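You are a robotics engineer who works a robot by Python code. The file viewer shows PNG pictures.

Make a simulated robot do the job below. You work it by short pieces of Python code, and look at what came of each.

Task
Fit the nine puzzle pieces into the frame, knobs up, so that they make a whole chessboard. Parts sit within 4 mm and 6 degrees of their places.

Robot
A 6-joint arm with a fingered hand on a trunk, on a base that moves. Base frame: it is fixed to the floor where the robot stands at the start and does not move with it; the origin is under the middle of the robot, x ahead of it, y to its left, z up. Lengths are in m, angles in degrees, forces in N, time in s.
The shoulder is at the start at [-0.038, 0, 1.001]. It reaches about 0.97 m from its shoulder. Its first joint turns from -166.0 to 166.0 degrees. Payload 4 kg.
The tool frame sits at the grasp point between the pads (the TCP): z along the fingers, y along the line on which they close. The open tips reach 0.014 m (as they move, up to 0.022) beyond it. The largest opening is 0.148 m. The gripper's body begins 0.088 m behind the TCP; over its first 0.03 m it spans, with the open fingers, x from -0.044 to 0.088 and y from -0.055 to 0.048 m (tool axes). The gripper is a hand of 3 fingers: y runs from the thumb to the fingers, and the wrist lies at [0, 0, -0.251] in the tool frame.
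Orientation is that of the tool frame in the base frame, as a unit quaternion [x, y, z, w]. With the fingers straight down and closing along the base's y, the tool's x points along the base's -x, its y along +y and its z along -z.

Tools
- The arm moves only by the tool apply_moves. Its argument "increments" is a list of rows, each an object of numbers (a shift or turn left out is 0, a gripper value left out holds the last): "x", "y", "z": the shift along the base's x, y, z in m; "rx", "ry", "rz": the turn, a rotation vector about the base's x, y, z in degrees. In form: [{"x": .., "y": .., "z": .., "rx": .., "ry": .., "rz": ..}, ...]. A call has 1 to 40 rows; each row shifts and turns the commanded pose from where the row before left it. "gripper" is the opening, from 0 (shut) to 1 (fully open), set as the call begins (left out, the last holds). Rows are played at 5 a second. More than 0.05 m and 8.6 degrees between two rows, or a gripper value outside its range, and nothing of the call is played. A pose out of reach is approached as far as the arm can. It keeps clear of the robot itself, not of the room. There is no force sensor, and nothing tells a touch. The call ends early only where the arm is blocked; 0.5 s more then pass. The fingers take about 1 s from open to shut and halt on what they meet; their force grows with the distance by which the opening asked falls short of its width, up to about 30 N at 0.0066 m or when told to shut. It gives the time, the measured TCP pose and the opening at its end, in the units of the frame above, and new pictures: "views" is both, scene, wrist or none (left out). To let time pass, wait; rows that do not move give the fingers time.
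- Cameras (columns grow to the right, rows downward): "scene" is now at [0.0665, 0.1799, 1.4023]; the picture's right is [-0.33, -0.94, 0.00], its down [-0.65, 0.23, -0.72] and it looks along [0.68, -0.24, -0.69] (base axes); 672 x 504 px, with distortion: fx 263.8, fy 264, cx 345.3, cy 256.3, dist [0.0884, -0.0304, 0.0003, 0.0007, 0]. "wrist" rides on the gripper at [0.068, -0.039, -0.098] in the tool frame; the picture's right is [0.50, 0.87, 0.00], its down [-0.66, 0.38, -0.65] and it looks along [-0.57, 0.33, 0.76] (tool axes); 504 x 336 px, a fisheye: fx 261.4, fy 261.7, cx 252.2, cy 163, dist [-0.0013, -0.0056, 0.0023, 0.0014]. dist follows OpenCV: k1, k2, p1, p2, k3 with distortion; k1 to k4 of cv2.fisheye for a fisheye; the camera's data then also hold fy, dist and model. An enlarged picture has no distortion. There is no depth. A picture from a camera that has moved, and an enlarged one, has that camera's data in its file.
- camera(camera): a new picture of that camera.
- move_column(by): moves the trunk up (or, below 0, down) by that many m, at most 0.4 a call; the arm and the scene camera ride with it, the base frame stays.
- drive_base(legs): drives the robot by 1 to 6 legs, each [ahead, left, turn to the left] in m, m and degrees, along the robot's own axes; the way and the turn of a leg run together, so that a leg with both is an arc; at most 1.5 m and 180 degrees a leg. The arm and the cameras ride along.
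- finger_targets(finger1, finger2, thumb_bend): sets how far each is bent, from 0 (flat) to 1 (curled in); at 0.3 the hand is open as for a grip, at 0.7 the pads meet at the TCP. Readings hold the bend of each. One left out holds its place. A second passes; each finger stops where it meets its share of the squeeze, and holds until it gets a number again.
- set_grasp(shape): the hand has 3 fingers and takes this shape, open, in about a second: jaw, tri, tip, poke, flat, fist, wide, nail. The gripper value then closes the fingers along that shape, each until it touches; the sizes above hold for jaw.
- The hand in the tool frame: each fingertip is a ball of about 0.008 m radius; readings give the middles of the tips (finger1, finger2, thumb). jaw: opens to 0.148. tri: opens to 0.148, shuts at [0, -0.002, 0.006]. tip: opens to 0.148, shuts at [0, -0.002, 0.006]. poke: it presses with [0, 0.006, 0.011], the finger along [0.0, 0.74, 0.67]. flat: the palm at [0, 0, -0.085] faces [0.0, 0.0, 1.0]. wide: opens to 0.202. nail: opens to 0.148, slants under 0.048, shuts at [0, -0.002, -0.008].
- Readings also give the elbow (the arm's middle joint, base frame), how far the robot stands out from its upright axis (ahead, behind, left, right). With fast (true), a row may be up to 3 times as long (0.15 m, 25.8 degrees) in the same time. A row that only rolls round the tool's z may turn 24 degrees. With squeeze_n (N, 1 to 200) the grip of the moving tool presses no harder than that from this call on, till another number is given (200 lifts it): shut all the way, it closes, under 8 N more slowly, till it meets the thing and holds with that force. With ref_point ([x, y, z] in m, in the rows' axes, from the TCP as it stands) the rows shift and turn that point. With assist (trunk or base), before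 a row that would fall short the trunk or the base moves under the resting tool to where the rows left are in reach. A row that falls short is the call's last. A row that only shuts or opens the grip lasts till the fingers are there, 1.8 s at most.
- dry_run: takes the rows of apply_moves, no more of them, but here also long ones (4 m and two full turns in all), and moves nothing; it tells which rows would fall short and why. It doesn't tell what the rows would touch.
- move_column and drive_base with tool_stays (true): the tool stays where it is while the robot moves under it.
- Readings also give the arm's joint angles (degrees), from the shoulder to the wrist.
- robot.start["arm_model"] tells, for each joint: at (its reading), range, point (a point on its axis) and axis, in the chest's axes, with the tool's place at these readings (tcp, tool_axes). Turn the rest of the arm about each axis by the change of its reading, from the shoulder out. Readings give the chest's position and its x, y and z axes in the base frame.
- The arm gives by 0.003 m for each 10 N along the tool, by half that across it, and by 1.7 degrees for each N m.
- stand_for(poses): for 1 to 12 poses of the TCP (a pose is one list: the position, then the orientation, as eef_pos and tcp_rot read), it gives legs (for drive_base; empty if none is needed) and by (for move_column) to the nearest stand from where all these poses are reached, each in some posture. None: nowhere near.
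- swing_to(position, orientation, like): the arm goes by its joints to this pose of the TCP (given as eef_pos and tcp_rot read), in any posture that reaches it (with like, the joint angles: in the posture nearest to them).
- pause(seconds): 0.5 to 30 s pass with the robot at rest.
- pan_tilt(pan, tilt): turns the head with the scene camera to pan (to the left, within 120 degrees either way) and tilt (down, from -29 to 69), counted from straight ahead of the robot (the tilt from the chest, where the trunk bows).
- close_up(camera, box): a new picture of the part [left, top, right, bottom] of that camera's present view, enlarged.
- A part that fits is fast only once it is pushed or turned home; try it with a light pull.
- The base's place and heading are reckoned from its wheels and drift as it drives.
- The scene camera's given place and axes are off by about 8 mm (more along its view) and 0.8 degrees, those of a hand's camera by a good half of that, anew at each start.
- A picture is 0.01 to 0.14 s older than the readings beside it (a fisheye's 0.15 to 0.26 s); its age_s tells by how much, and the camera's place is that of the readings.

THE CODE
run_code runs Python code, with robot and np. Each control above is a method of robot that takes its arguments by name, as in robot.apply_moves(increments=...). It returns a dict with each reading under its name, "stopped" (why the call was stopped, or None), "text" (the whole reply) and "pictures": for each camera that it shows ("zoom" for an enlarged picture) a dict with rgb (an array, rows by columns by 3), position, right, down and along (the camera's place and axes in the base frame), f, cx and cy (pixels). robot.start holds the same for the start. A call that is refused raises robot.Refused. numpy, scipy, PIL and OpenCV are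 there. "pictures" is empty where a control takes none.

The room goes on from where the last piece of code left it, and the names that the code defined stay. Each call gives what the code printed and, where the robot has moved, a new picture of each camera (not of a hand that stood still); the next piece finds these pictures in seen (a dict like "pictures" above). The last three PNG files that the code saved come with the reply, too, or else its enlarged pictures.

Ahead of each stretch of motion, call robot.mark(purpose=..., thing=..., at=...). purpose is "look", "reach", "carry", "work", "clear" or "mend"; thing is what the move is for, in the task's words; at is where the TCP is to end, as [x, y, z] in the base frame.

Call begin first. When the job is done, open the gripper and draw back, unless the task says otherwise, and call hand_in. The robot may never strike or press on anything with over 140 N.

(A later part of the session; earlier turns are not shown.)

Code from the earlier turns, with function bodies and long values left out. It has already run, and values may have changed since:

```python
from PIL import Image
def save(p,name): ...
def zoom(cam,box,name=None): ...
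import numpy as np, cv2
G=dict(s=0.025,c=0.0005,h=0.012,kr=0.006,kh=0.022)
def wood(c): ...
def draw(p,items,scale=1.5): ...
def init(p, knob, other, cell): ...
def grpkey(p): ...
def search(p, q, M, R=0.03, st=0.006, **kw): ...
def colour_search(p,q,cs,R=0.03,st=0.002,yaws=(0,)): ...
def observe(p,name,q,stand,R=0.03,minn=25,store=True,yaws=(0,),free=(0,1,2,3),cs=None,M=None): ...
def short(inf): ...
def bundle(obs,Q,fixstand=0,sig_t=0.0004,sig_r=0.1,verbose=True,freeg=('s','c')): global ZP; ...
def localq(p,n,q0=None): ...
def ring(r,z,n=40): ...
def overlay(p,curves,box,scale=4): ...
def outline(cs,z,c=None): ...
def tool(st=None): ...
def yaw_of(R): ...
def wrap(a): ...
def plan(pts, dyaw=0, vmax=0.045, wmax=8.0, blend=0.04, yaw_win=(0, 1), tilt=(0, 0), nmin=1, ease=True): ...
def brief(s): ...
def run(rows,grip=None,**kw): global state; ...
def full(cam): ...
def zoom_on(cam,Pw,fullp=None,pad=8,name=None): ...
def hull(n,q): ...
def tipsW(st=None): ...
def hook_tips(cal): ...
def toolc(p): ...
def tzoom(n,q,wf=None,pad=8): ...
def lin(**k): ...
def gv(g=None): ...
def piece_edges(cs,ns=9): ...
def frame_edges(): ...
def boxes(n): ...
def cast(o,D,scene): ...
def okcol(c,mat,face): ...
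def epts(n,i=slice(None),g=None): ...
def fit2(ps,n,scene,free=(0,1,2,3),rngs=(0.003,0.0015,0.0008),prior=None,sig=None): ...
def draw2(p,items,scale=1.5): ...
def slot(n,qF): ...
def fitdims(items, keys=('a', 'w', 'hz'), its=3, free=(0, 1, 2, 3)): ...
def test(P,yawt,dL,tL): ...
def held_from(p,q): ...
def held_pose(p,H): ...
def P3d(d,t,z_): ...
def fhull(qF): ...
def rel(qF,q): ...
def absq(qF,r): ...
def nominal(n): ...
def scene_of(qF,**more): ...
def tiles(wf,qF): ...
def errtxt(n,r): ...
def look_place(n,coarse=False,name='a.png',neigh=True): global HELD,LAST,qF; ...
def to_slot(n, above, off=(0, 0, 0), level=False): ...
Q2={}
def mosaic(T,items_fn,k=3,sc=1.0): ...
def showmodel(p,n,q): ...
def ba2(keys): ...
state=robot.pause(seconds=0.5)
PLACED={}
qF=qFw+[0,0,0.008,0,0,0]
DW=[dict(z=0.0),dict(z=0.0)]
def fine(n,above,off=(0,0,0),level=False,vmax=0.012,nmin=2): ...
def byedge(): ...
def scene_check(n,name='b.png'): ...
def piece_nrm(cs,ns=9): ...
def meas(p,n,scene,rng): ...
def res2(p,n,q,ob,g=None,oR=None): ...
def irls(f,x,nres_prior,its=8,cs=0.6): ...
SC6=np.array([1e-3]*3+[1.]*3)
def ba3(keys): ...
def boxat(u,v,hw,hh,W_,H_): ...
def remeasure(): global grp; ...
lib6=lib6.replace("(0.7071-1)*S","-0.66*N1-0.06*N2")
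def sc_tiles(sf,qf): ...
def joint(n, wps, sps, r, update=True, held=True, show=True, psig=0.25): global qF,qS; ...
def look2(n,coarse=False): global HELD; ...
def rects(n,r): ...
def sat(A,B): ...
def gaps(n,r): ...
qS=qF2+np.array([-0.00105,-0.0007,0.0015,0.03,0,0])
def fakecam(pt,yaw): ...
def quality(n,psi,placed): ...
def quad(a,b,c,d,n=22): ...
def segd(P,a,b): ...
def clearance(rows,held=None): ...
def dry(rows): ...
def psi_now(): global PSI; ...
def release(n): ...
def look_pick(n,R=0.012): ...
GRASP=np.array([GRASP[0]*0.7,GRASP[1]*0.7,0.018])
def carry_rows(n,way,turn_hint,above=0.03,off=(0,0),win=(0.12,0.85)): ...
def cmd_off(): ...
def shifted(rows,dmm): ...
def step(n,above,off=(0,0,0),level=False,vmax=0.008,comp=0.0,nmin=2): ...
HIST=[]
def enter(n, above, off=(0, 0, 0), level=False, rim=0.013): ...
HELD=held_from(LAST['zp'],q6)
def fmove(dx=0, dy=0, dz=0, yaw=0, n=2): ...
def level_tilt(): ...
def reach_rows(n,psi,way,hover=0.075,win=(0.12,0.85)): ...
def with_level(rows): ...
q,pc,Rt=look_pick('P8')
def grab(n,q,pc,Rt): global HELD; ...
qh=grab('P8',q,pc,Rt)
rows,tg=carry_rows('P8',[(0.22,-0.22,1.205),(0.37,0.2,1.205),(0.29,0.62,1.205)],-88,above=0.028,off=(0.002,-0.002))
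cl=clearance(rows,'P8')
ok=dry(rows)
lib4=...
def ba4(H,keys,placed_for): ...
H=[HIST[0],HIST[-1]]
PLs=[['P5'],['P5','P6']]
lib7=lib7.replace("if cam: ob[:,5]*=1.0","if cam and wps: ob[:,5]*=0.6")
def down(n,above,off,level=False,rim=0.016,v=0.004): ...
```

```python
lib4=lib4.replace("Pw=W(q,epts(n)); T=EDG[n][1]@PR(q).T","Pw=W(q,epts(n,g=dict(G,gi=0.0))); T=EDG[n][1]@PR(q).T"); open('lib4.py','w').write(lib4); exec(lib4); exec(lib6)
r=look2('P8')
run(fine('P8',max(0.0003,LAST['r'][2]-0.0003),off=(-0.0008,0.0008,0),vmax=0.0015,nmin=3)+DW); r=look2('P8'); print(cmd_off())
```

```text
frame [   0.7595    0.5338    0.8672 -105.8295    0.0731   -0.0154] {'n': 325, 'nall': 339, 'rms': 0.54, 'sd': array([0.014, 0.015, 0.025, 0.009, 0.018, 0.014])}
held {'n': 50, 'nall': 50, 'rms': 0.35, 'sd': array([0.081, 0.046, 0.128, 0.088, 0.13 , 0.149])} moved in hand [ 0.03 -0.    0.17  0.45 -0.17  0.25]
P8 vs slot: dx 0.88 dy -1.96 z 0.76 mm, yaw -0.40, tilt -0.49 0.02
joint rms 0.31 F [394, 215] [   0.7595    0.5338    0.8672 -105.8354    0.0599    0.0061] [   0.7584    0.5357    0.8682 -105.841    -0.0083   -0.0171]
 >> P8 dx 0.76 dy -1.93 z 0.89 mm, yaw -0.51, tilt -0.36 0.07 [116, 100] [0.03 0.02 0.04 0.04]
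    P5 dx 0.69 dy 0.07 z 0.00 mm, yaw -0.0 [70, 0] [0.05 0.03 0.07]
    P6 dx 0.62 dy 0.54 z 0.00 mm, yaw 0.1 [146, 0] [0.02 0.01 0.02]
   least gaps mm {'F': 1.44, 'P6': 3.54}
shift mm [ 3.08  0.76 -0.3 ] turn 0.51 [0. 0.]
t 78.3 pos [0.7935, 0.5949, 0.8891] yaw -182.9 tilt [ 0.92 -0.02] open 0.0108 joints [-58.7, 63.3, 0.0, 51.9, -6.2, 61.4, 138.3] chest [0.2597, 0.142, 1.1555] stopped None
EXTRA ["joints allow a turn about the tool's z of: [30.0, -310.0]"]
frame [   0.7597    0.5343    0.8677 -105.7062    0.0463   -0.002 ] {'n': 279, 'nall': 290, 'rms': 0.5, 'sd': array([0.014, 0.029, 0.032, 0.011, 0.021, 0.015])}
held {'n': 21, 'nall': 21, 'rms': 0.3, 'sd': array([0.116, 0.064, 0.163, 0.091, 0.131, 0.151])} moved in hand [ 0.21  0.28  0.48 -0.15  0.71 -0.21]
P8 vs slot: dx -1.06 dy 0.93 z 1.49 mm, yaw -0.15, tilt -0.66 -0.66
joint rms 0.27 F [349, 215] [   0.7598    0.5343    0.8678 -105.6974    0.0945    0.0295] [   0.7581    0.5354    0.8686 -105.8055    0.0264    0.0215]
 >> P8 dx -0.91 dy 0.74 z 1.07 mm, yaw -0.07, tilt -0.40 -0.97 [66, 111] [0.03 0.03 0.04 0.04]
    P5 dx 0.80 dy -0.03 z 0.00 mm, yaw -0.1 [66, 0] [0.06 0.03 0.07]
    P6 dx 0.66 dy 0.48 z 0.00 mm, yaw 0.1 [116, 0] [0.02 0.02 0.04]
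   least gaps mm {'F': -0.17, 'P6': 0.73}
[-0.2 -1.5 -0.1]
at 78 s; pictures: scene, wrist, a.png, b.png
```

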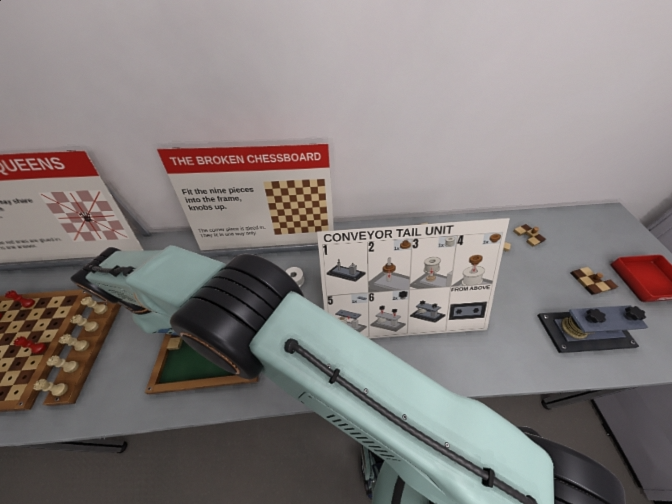

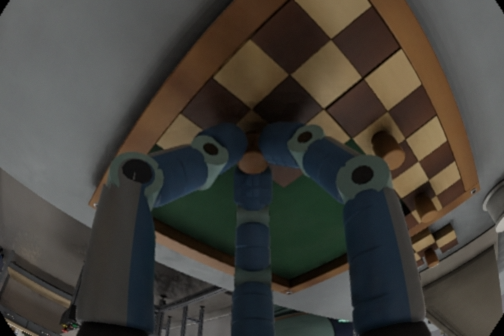

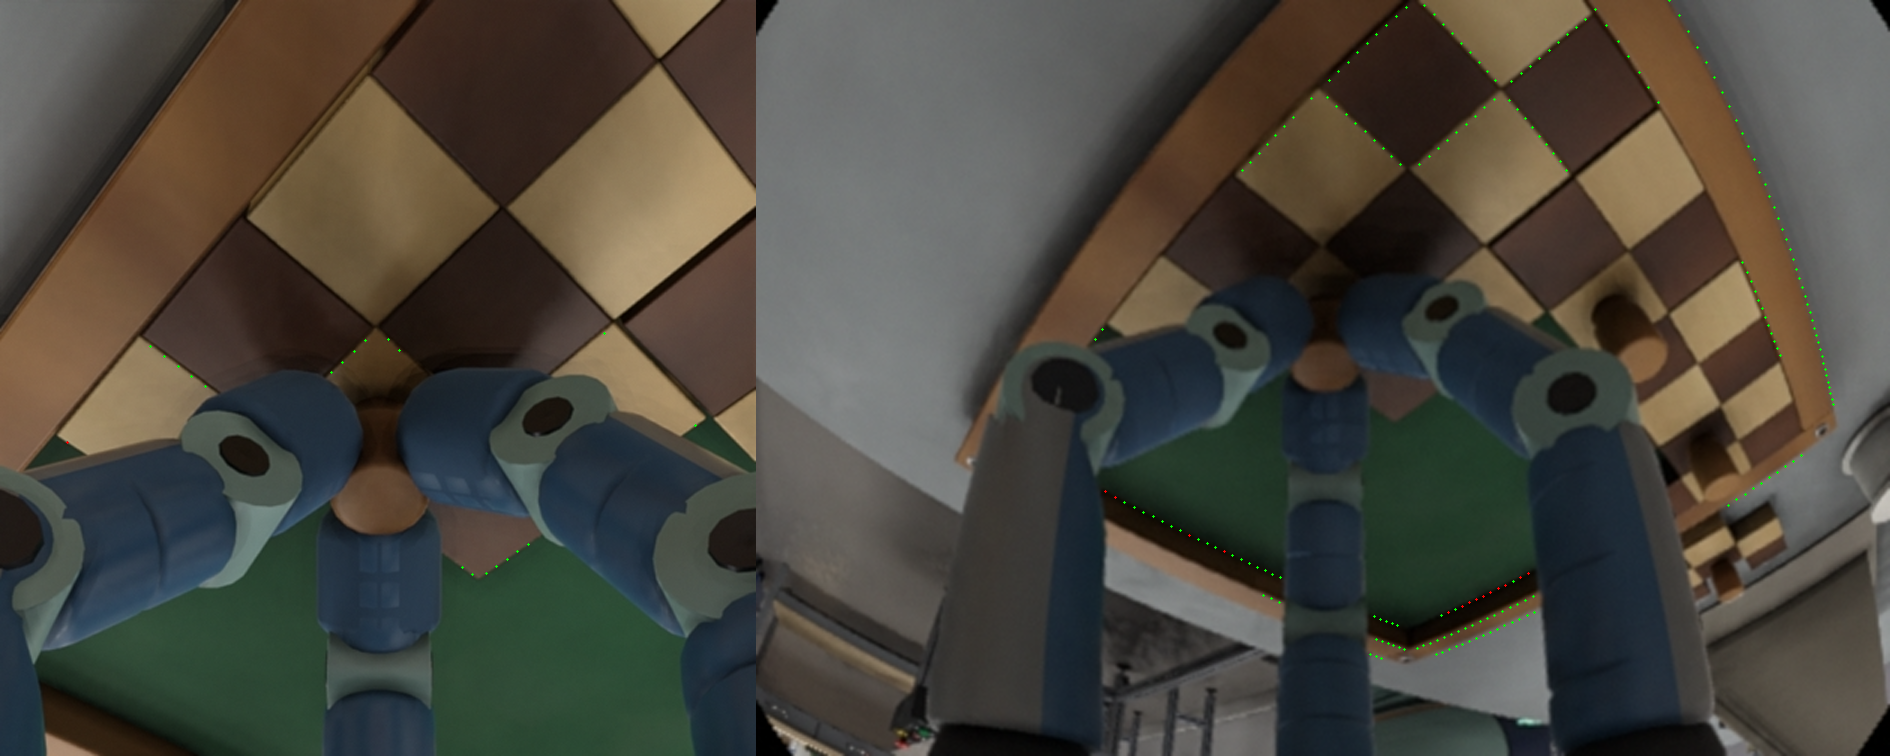

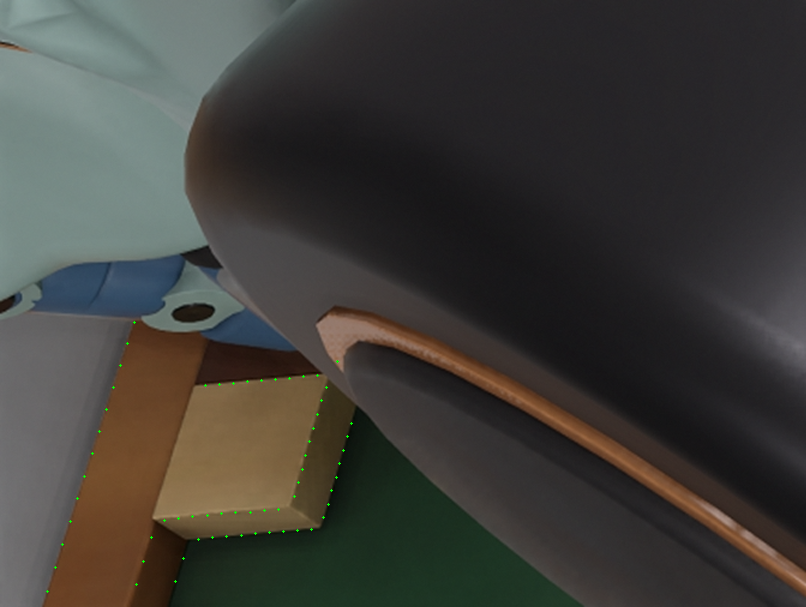

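```python
release('P8')
rows=with_level(reach_rows('P3',-51,[(0.29,0.62,1.19),(0.38,0.2,1.19),(0.42,-0.10,1.19)]))
cl=clearance(rows); ok=dry(rows)
if ok and cl>0.015 and len(rows)<=38:
    robot.mark(purpose='reach',thing='puzzle piece (seven squares, mostly light)',at=[float(x) for x in Q2['P3'][:3]+[0,0,0.02]])
    run(rows+DW); print(cmd_off())
    q,pc,Rt=look_pick('P3')
    sps=sc_tiles(full('scene'),qS); joint(None,[],sps,None,update=False); save(zoom_on('scene',fhull(qS),pad=2),'b.png')
```

```text
t 79.4 pos [0.7942, 0.5946, 0.8879] yaw -183.0 tilt [0.92 0.09] open 0.0328 joints [-58.7, 63.3, 0.0, 51.9, -6.2, 61.3, 138.3] chest [0.2599, 0.142, 1.1556] stopped None
EXTRA ["joints allow a turn about the tool's z of: [30.0, -310.0]"]
joint rms 0.26 F [338, 195] [   0.7591    0.5357    0.8664 -105.6867    0.1266   -0.0015] [   0.7581    0.5352    0.8686 -105.8128    0.0548    0.0884]
    P5 dx 1.00 dy -0.06 z 0.00 mm, yaw -0.0 [48, 0] [0.07 0.04 0.09]
    P6 dx 0.67 dy 0.47 z 0.00 mm, yaw 0.1 [86, 0] [0.03 0.02 0.04]
    P8 dx -0.93 dy 0.71 z 0.00 mm, yaw 0.0 [37, 66] [0.02 0.02 0.04]
   gaps {'F': -0.2, 'P6': 0.64}
rows 30 clear {'card': (0.05, 'tips')} reach 0.693 yaw_rel -225..-20
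t 85.9 pos [0.7532, -0.3512, 0.939] yaw -66.2 tilt [-0.1   0.06] open 0.0328 joints [30.5, 55.3, 0.0, 55.7, 3.2, 64.3, -71.5] chest [0.2599, 0.1421, 1.1556] stopped None
EXTRA ["joints allow a turn about the tool's z of: [240.0, -100.0]"]
[-1.3  0.  -1.1]
P3 at [  0.7551  -0.3499   0.862  223.177    0.       0.    ] was [  0.7555  -0.3504   0.8606 223.1744   0.       0.    ] 0.98 {'n': 176, 'nall': 192, 'rms': 0.38, 'sd': array([0.033, 0.02 , 0.071, 0.029])} tool [ 0.7526 -0.3508  0.9387]
joint rms 0.29 F [0, 443] [   0.7591    0.5357    0.8664 -105.6867    0.        0.    ] [   0.7583    0.5356    0.8682 -105.8065   -0.0426    0.07  ]
    P5 dx 0.62 dy -0.09 z 0.00 mm, yaw -0.0 [0, 96] [0.03 0.03 0.04]
    P6 dx 0.75 dy 0.37 z 0.00 mm, yaw 0.1 [0, 200] [0.02 0.02 0.03]
    P8 dx -0.54 dy 0.60 z 0.00 mm, yaw -0.1 [0, 315] [0.02 0.02 0.03]
at 86 s; pictures: scene, wrist, a.png, b.png
```

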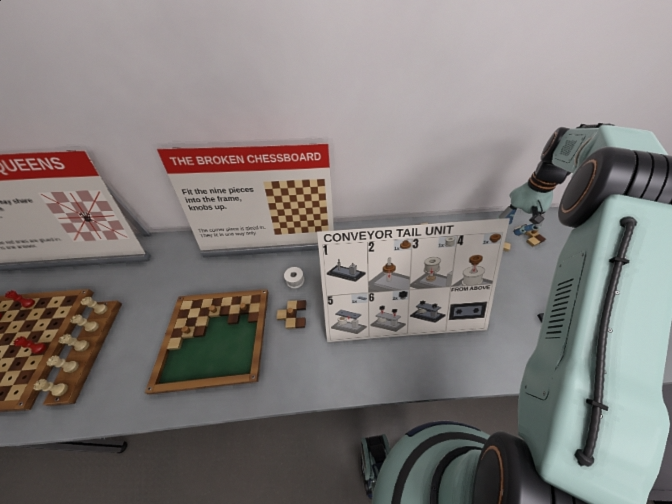

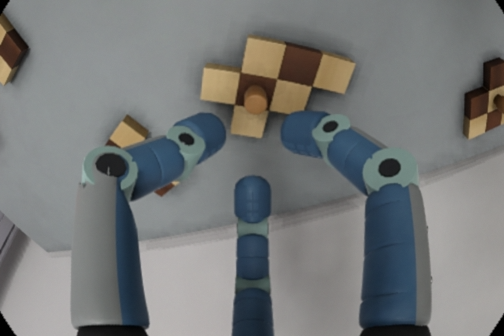

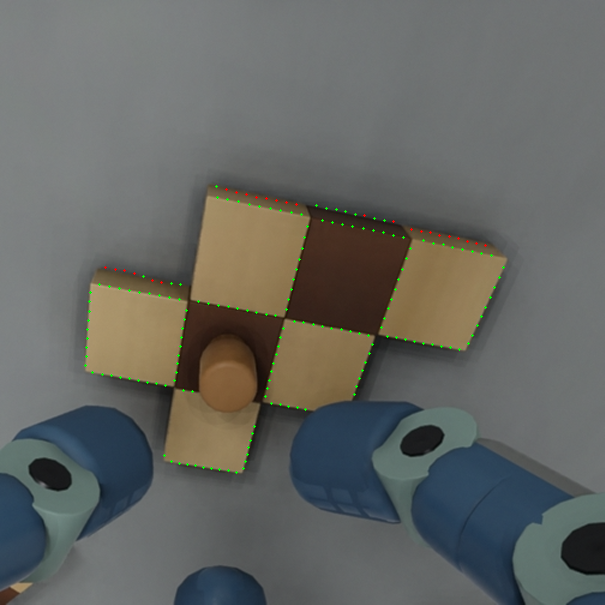

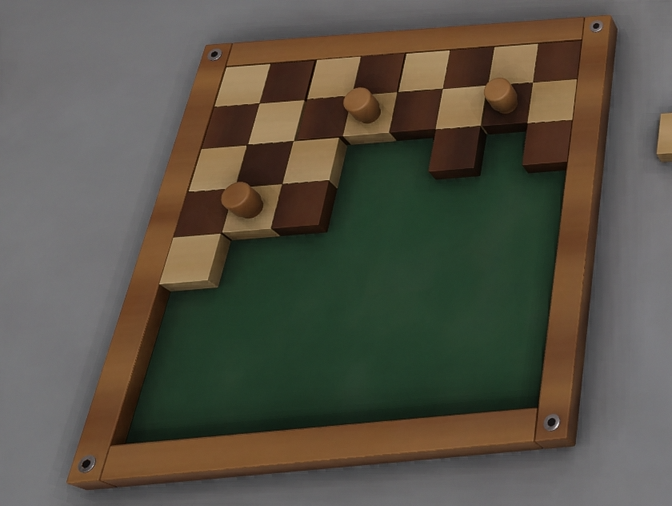

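```python
PLACED['P5']=nominal('P5')+np.array([0.0007,0.0,0,0.0,0,0]); PLACED['P8']=nominal('P8')+np.array([-0.00075,0.0007,0,0.0,0,0])
GRASP=np.array([-0.0012,0.0015,0.0205])
def fetch(n,thing,way,turn,off,above=0.028,win=(0.12,0.85),mincl=0.012):
    global qh
    qh=grab(n,q,pc,Rt)
    rows,tg=carry_rows(n,way,turn,above=above,off=off,win=win)
    cl=clearance(rows,n); ok=dry(rows)
    assert ok and cl>mincl and len(rows)<=38
    robot.mark(purpose='carry',thing=thing,at=[float(x) for x in tg-[0,0,above]])
    run(rows+DW); print(cmd_off()); return look2(n,coarse=True)
r=fetch('P3','puzzle piece (seven squares, mostly light)',[(0.41,-0.11,1.205),(0.38,0.2,1.205),(0.29,0.60,1.205)],121,(0.0004,-0.002))
```

```text
down by [ 0.0006  0.0014 -0.0562]
t 87.2 pos [0.7525, -0.3492, 0.8827] yaw -66.2 tilt [-0.1   0.06] open 0.0328 joints [30.1, 59.8, 0.0, 56.3, 3.3, 59.2, -71.5] chest [0.2599, 0.142, 1.1556] stopped None
EXTRA ["joints allow a turn about the tool's z of: [240.0, -100.0]"]
before closing [-0.0007  0.0013  0.0209] 110 0.46
t 88.7 pos [0.7524, -0.3492, 0.8826] yaw -66.2 tilt [-0.1   0.06] open 0.0101 joints [30.1, 59.8, 0.0, 56.3, 3.3, 59.2, -71.5] chest [0.2599, 0.142, 1.1555] stopped None
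EXTRA ["joints allow a turn about the tool's z of: [240.0, -100.0]"]
[[0.0096, 0.0065, 0.006], [-0.0112, 0.0066, 0.006], [0.0, -0.0134, 0.0052]]
held [  0.7536  -0.3514   0.862  222.3255  -0.9406  -0.5221] {'n': 125, 'nall': 128, 'rms': 0.61, 'sd': array([0.055, 0.041, 0.116, 0.071, 0.185, 0.205])} in tool [-0.0023  0.0004  0.0198]
turn 121.98780599210377 psi at end 71.41524359600285
rows 29 clear {'card': (0.046, 'piece')} reach 0.695 yaw_rel -20..24
t 95.2 pos [0.7505, 0.467, 0.9151] yaw 55.3 tilt [0.2  0.11] open 0.0101 joints [-52.3, 43.0, 0.0, 88.4, -6.4, 45.2, -104.8] chest [0.26, 0.1421, 1.1556] stopped None
EXTRA ["joints allow a turn about the tool's z of: [270.0, -60.0]"]
[ 0.3  0.4 -1.4]
frame [   0.7611    0.5378    0.868  -105.7064   -0.061     0.0115] {'n': 376, 'nall': 385, 'rms': 0.28, 'sd': array([0.021, 0.011, 0.013, 0.01 , 0.008, 0.013])}
held {'n': 111, 'nall': 111, 'rms': 0.37, 'sd': array([0.031, 0.05 , 0.087, 0.047, 0.13 , 0.08 ])} moved in hand [-0.04  0.68  0.56 -0.95 -0.12 -0.21]
P3 vs slot: dx 1.07 dy -4.32 z 28.30 mm, yaw -1.29, tilt 0.67 1.20
joint rms 0.26 F [468, 401] [   0.7611    0.5377    0.868  -105.7306   -0.0587   -0.0229] [   0.7582    0.5356    0.8685 -105.8066   -0.0722    0.1919]
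 >> P3 dx 1.01 dy -4.23 z 28.29 mm, yaw -1.26, tilt 0.63 1.16 [254, 349] [0.02 0.03 0.04 0.02]
    P5 dx 0.59 dy 0.17 z 0.00 mm, yaw -0.0 [118, 65] [0.02 0.03 0.03]
    P6 dx 0.55 dy 0.47 z 0.00 mm, yaw 0.1 [4, 0] [0.05 0.17 0.16]
    P8 dx -0.52 dy 0.72 z 0.00 mm, yaw -0.0 [224, 307] [0.02 0.02 0.03]
   least gaps mm {'F': 0.0, 'P5': -0.04, 'P6': 1.5}
at 95 s; pictures: scene, wrist, c.png, a.png, b.png
```

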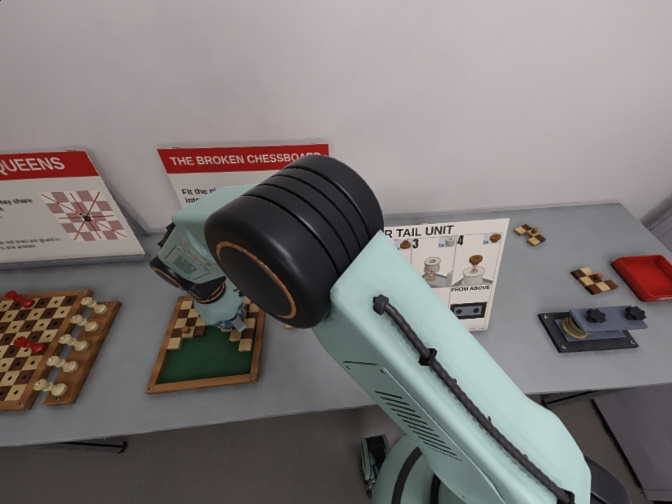

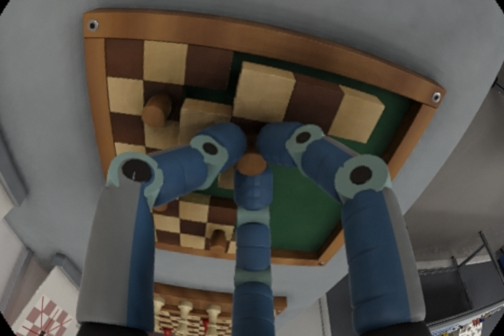

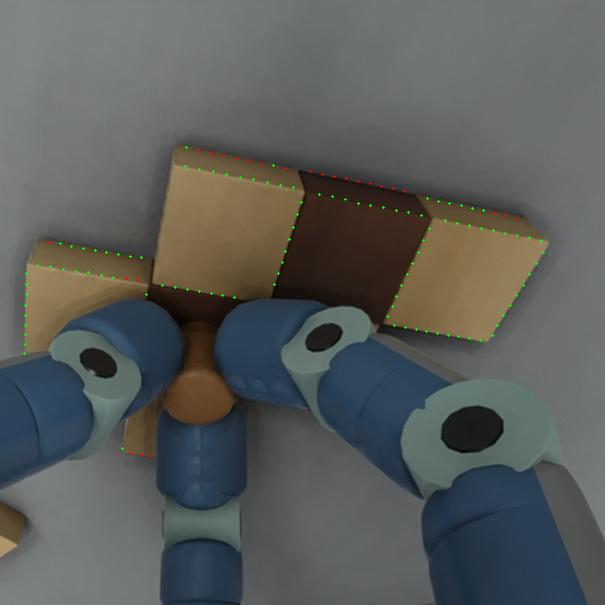

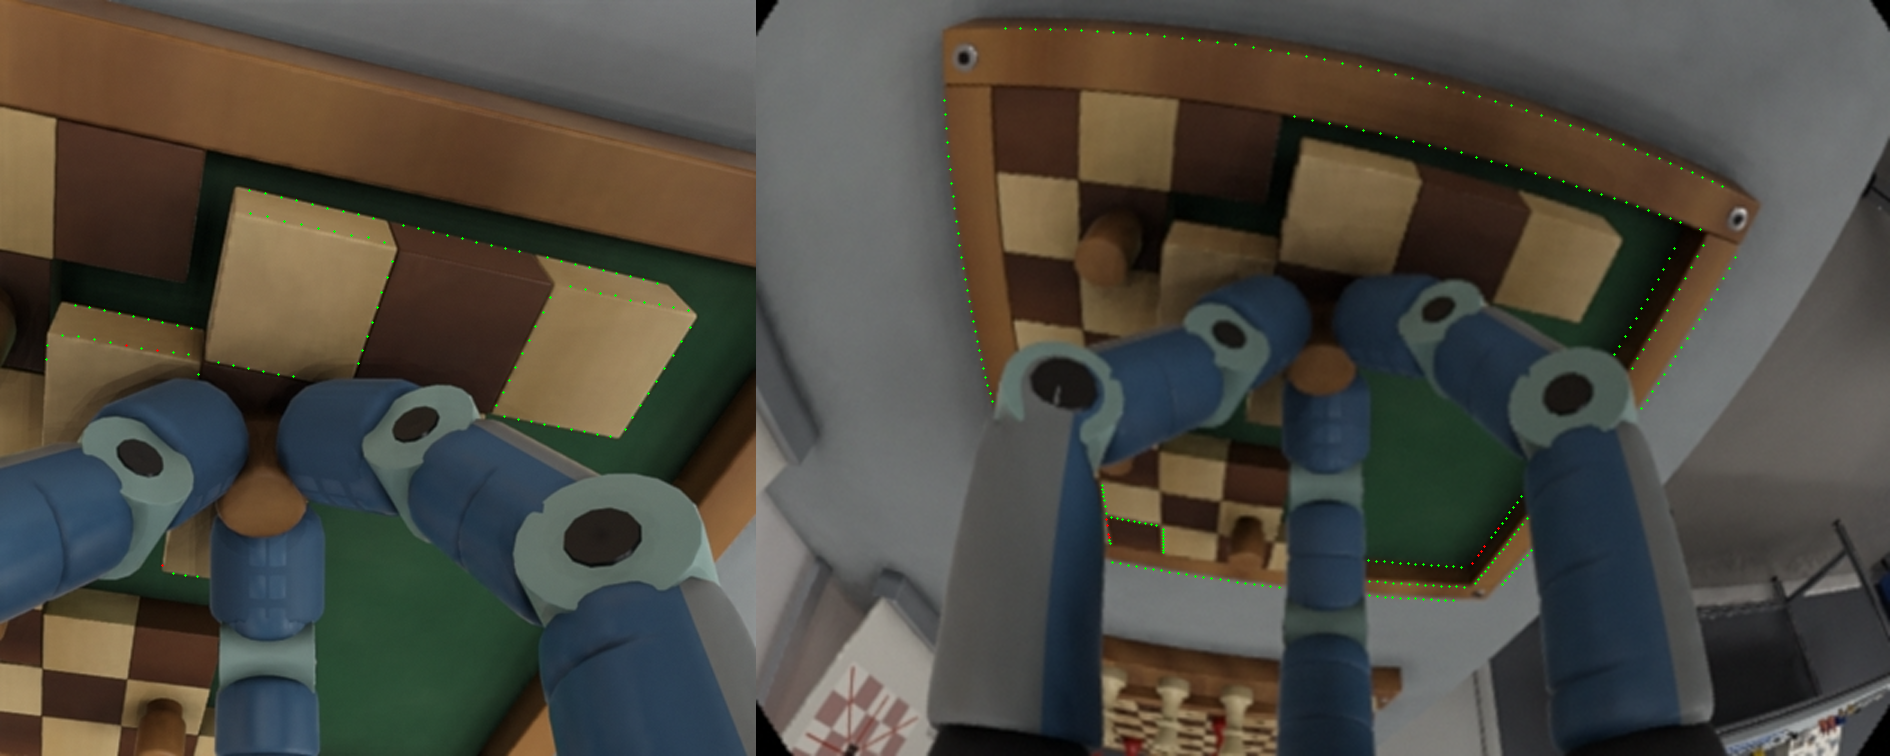

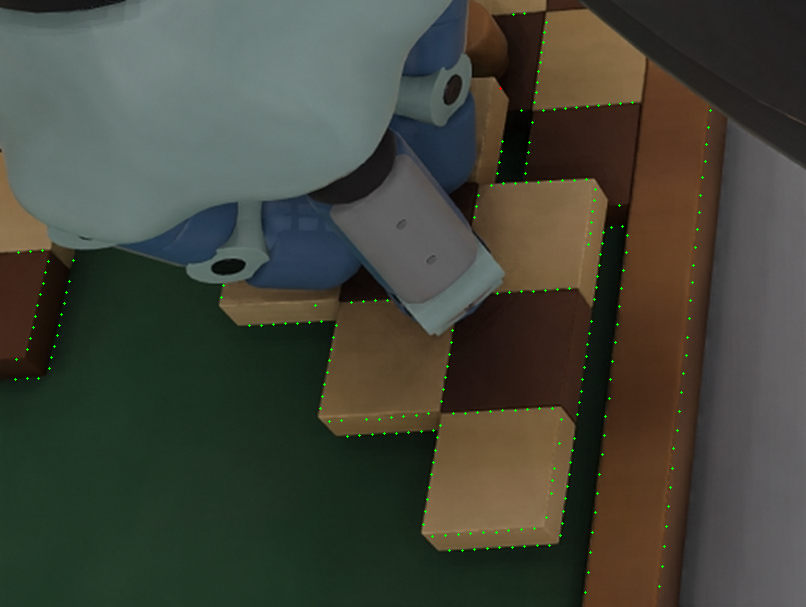

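```python
r=step('P3',0.0145,off=(0.0003,-0.002,-0.1),level=True,vmax=0.005)
```

```text
shift mm [  2.7    0.36 -13.73] turn 1.16 [-0.95  0.92]
t 96.5 pos [0.7533, 0.4684, 0.9016] yaw 56.7 tilt [-0.74 -1.05] open 0.0101 joints [-52.1, 45.6, 0.0, 86.0, -6.7, 46.4, -106.1] chest [0.2599, 0.142, 1.1556] stopped None
EXTRA ["joints allow a turn about the tool's z of: [270.0, -60.0]"]
frame [   0.7614    0.5364    0.8683 -105.8522    0.0624    0.0075] {'n': 326, 'nall': 330, 'rms': 0.26, 'sd': array([0.023, 0.011, 0.013, 0.01 , 0.008, 0.013])}
held {'n': 119, 'nall': 119, 'rms': 0.39, 'sd': array([0.026, 0.042, 0.087, 0.045, 0.16 , 0.089])} moved in hand [ 0.09 -0.22  0.57 -0.38  1.59  0.19]
P3 vs slot: dx 0.31 dy -0.48 z 14.65 mm, yaw -0.32, tilt -0.26 1.42
joint rms 0.24 F [382, 387] [   0.7614    0.5364    0.8683 -105.8471    0.0743    0.0255] [   0.7585    0.5359    0.8675 -105.8227    0.1277    0.0103]
 >> P3 dx -0.12 dy -0.82 z 13.61 mm, yaw -0.07, tilt -0.56 0.35 [274, 370] [0.02 0.03 0.05 0.02]
    P5 dx 0.61 dy 0.12 z 0.00 mm, yaw 0.0 [110, 48] [0.02 0.03 0.03]
    P6 dx 0.58 dy 0.35 z 0.00 mm, yaw 0.1 [14, 0] [0.08 0.08 0.16]
    P8 dx -0.58 dy 0.67 z 0.00 mm, yaw -0.0 [191, 304] [0.02 0.02 0.04]
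   least gaps mm {'F': 1.2, 'P5': 1.57, 'P6': 0.17}
   cmd-meas before [ 0.3  0.4 -1.4] after [ 0.6 -1.  -1.6] target [ 0.3 -2.  -0.1] 14.5
at 97 s; pictures: scene, wrist, a.png, b.png
```

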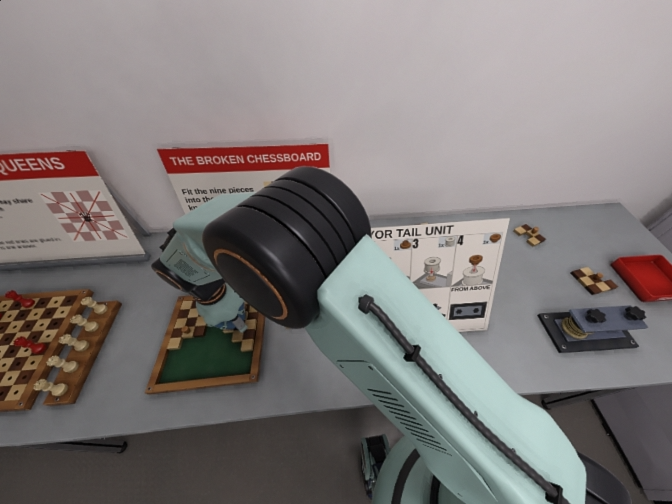

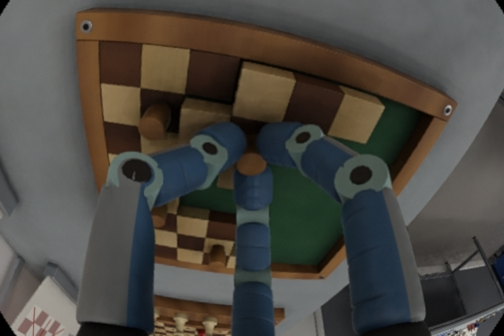

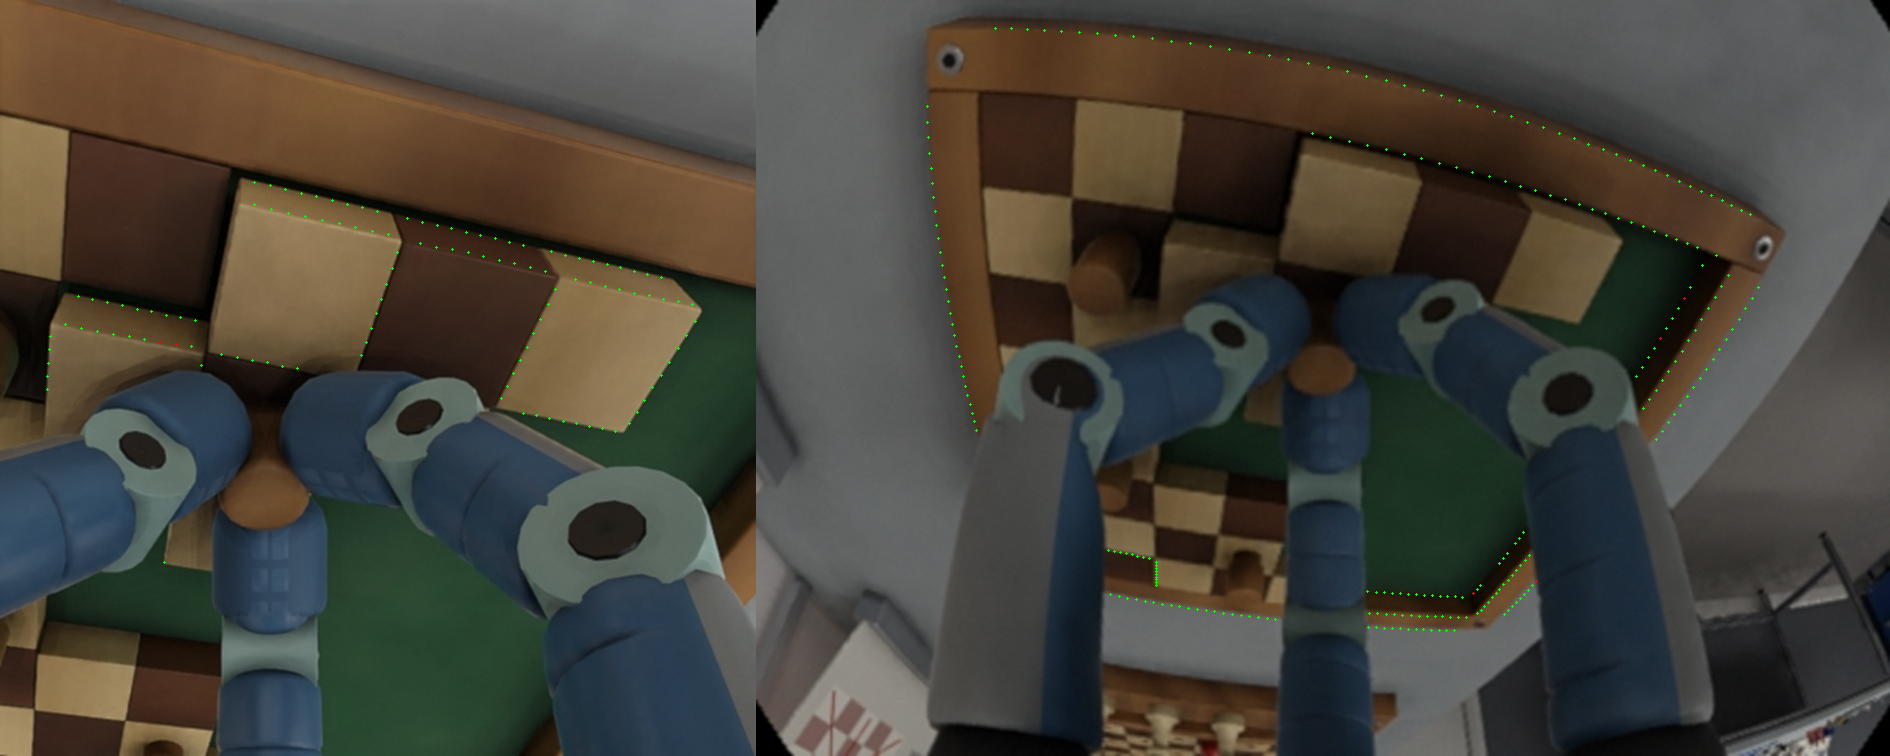

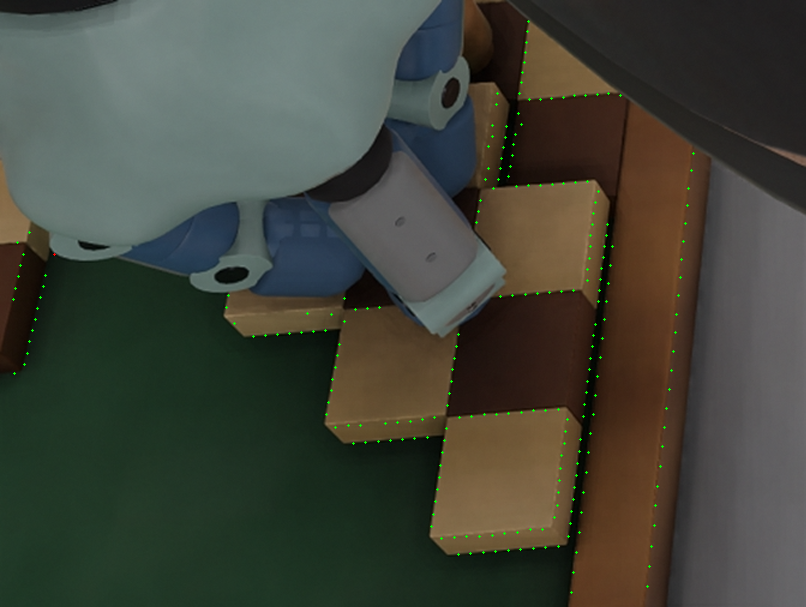

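```python
run(fmove(0.35,-0.2,-1.0,0,1)+[dict(z=-0.0025)]*2+DW); r=look2('P3')
```

```text
t 97.6 pos [0.7537, 0.4659, 0.896] yaw 56.7 tilt [-0.74 -1.05] open 0.0101 joints [-52.0, 46.1, 0.0, 86.2, -6.8, 45.7, -106.1] chest [0.26, 0.1421, 1.1556] stopped None
EXTRA ["joints allow a turn about the tool's z of: [270.0, -60.0]"]
frame [   0.7615    0.5376    0.8679 -105.8826    0.0174    0.0987] {'n': 316, 'nall': 320, 'rms': 0.34, 'sd': array([0.028, 0.019, 0.015, 0.012, 0.009, 0.015])}
held {'n': 82, 'nall': 82, 'rms': 0.37, 'sd': array([0.043, 0.085, 0.13 , 0.059, 0.146, 0.093])} moved in hand [ 0.34 -0.4   0.55 -0.16  0.06 -0.45]
P3 vs slot: dx 0.99 dy -1.10 z 7.54 mm, yaw -0.24, tilt -0.11 0.44
joint rms 0.24 F [349, 356] [   0.7615    0.5376    0.8678 -105.8914    0.0287    0.0966] [   0.7584    0.5356    0.8681 -105.802     0.0527    0.0627]
 >> P3 dx 0.84 dy -1.15 z 7.51 mm, yaw -0.12, tilt -0.09 0.21 [191, 318] [0.03 0.03 0.05 0.03]
    P5 dx 0.63 dy 0.14 z 0.00 mm, yaw -0.0 [98, 31] [0.03 0.03 0.04]
    P6 dx 0.55 dy 0.56 z 0.00 mm, yaw 0.2 [27, 0] [0.07 0.04 0.07]
    P8 dx -0.58 dy 0.67 z 0.00 mm, yaw -0.0 [177, 298] [0.02 0.02 0.04]
   least gaps mm {'F': 0.21, 'P5': 0.75, 'P6': 1.12}
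at 98 s; pictures: scene, wrist, a.png, b.png
```

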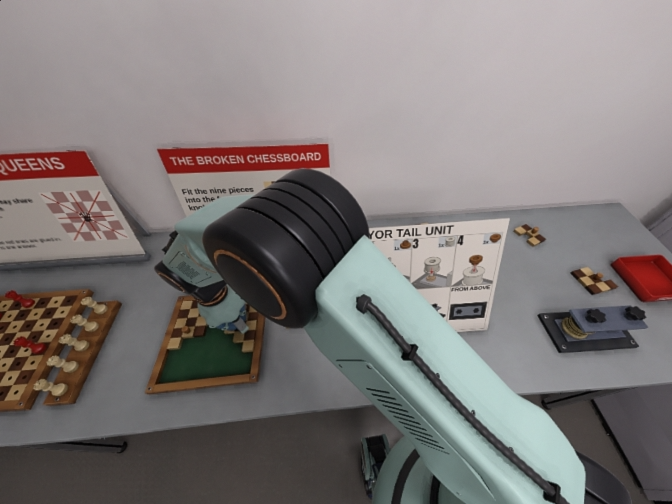

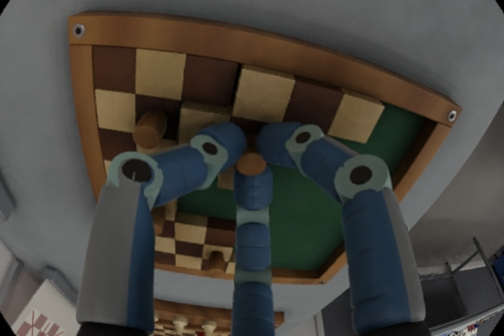

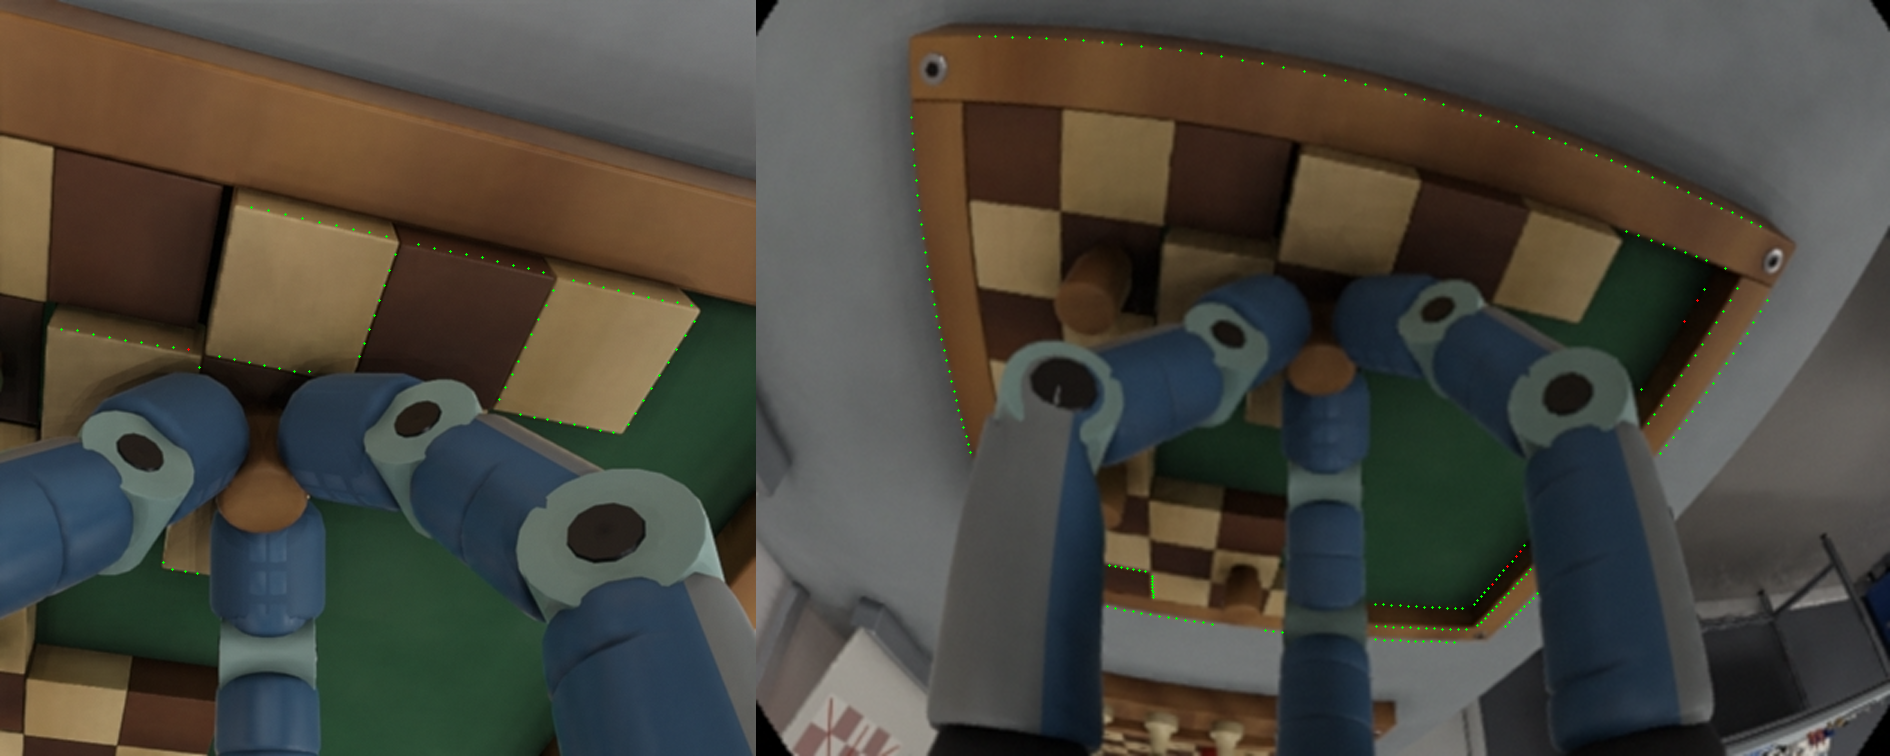

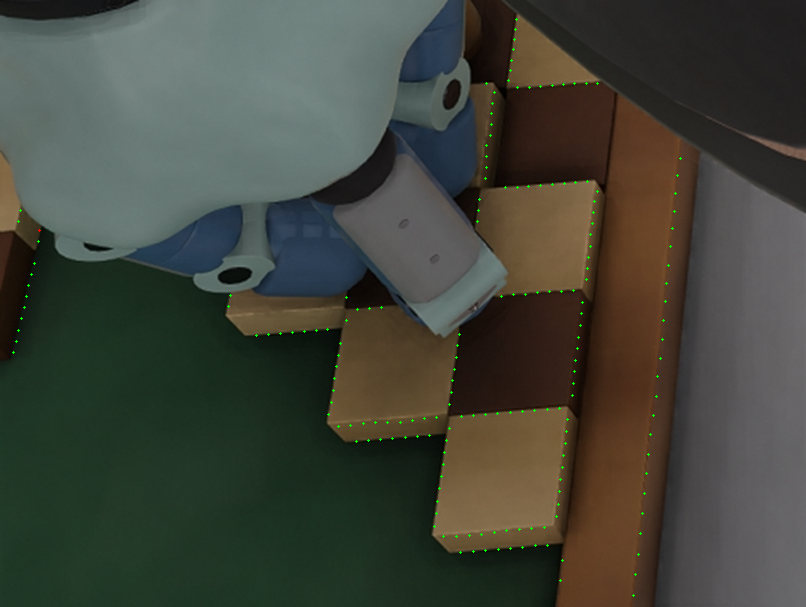

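```python
run(fmove(-0.1,0.3,-6.7,0,3)+fmove(0,1.6,-0.1,0.1,2)+DW); r=look2('P3')
```

```text
t 99.1 pos [0.7557, 0.4674, 0.8873] yaw 56.7 tilt [-0.74 -1.05] open 0.0101 joints [-51.8, 47.0, 0.0, 85.7, -6.8, 45.2, -106.2] chest [0.2599, 0.1421, 1.1556] stopped None
EXTRA ["joints allow a turn about the tool's z of: [280.0, -60.0]"]
frame [   0.7615    0.5362    0.868  -105.7899   -0.0083    0.0765] {'n': 326, 'nall': 335, 'rms': 0.36, 'sd': array([0.028, 0.019, 0.015, 0.013, 0.009, 0.015])}
held {'n': 44, 'nall': 44, 'rms': 0.16, 'sd': array([0.062, 0.136, 0.178, 0.08 , 0.147, 0.103])} moved in hand [-0.    0.15 -0.03 -0.19 -0.15 -0.13]
P3 vs slot: dx 0.69 dy 1.16 z 0.19 mm, yaw -0.31, tilt 0.03 0.08
joint rms 0.22 F [360, 358] [   0.7615    0.5362    0.868  -105.8123   -0.0119    0.0543] [   0.7585    0.5358    0.8678 -105.804     0.0633    0.0651]
 >> P3 dx 0.68 dy 1.21 z 0.15 mm, yaw -0.31, tilt 0.03 0.03 [111, 228] [0.03 0.03 0.05 0.03]
    P5 dx 0.53 dy 0.53 z 0.00 mm, yaw -0.1 [88, 31] [0.03 0.03 0.04]
    P6 dx 0.70 dy 0.57 z 0.00 mm, yaw 0.0 [35, 1] [0.06 0.03 0.12]
    P8 dx -0.56 dy 0.68 z 0.00 mm, yaw -0.0 [156, 298] [0.02 0.03 0.04]
   least gaps mm {'F': 0.29, 'P5': 0.11, 'P6': 0.18}
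at 99 s; pictures: scene, wrist, a.png, b.png
```

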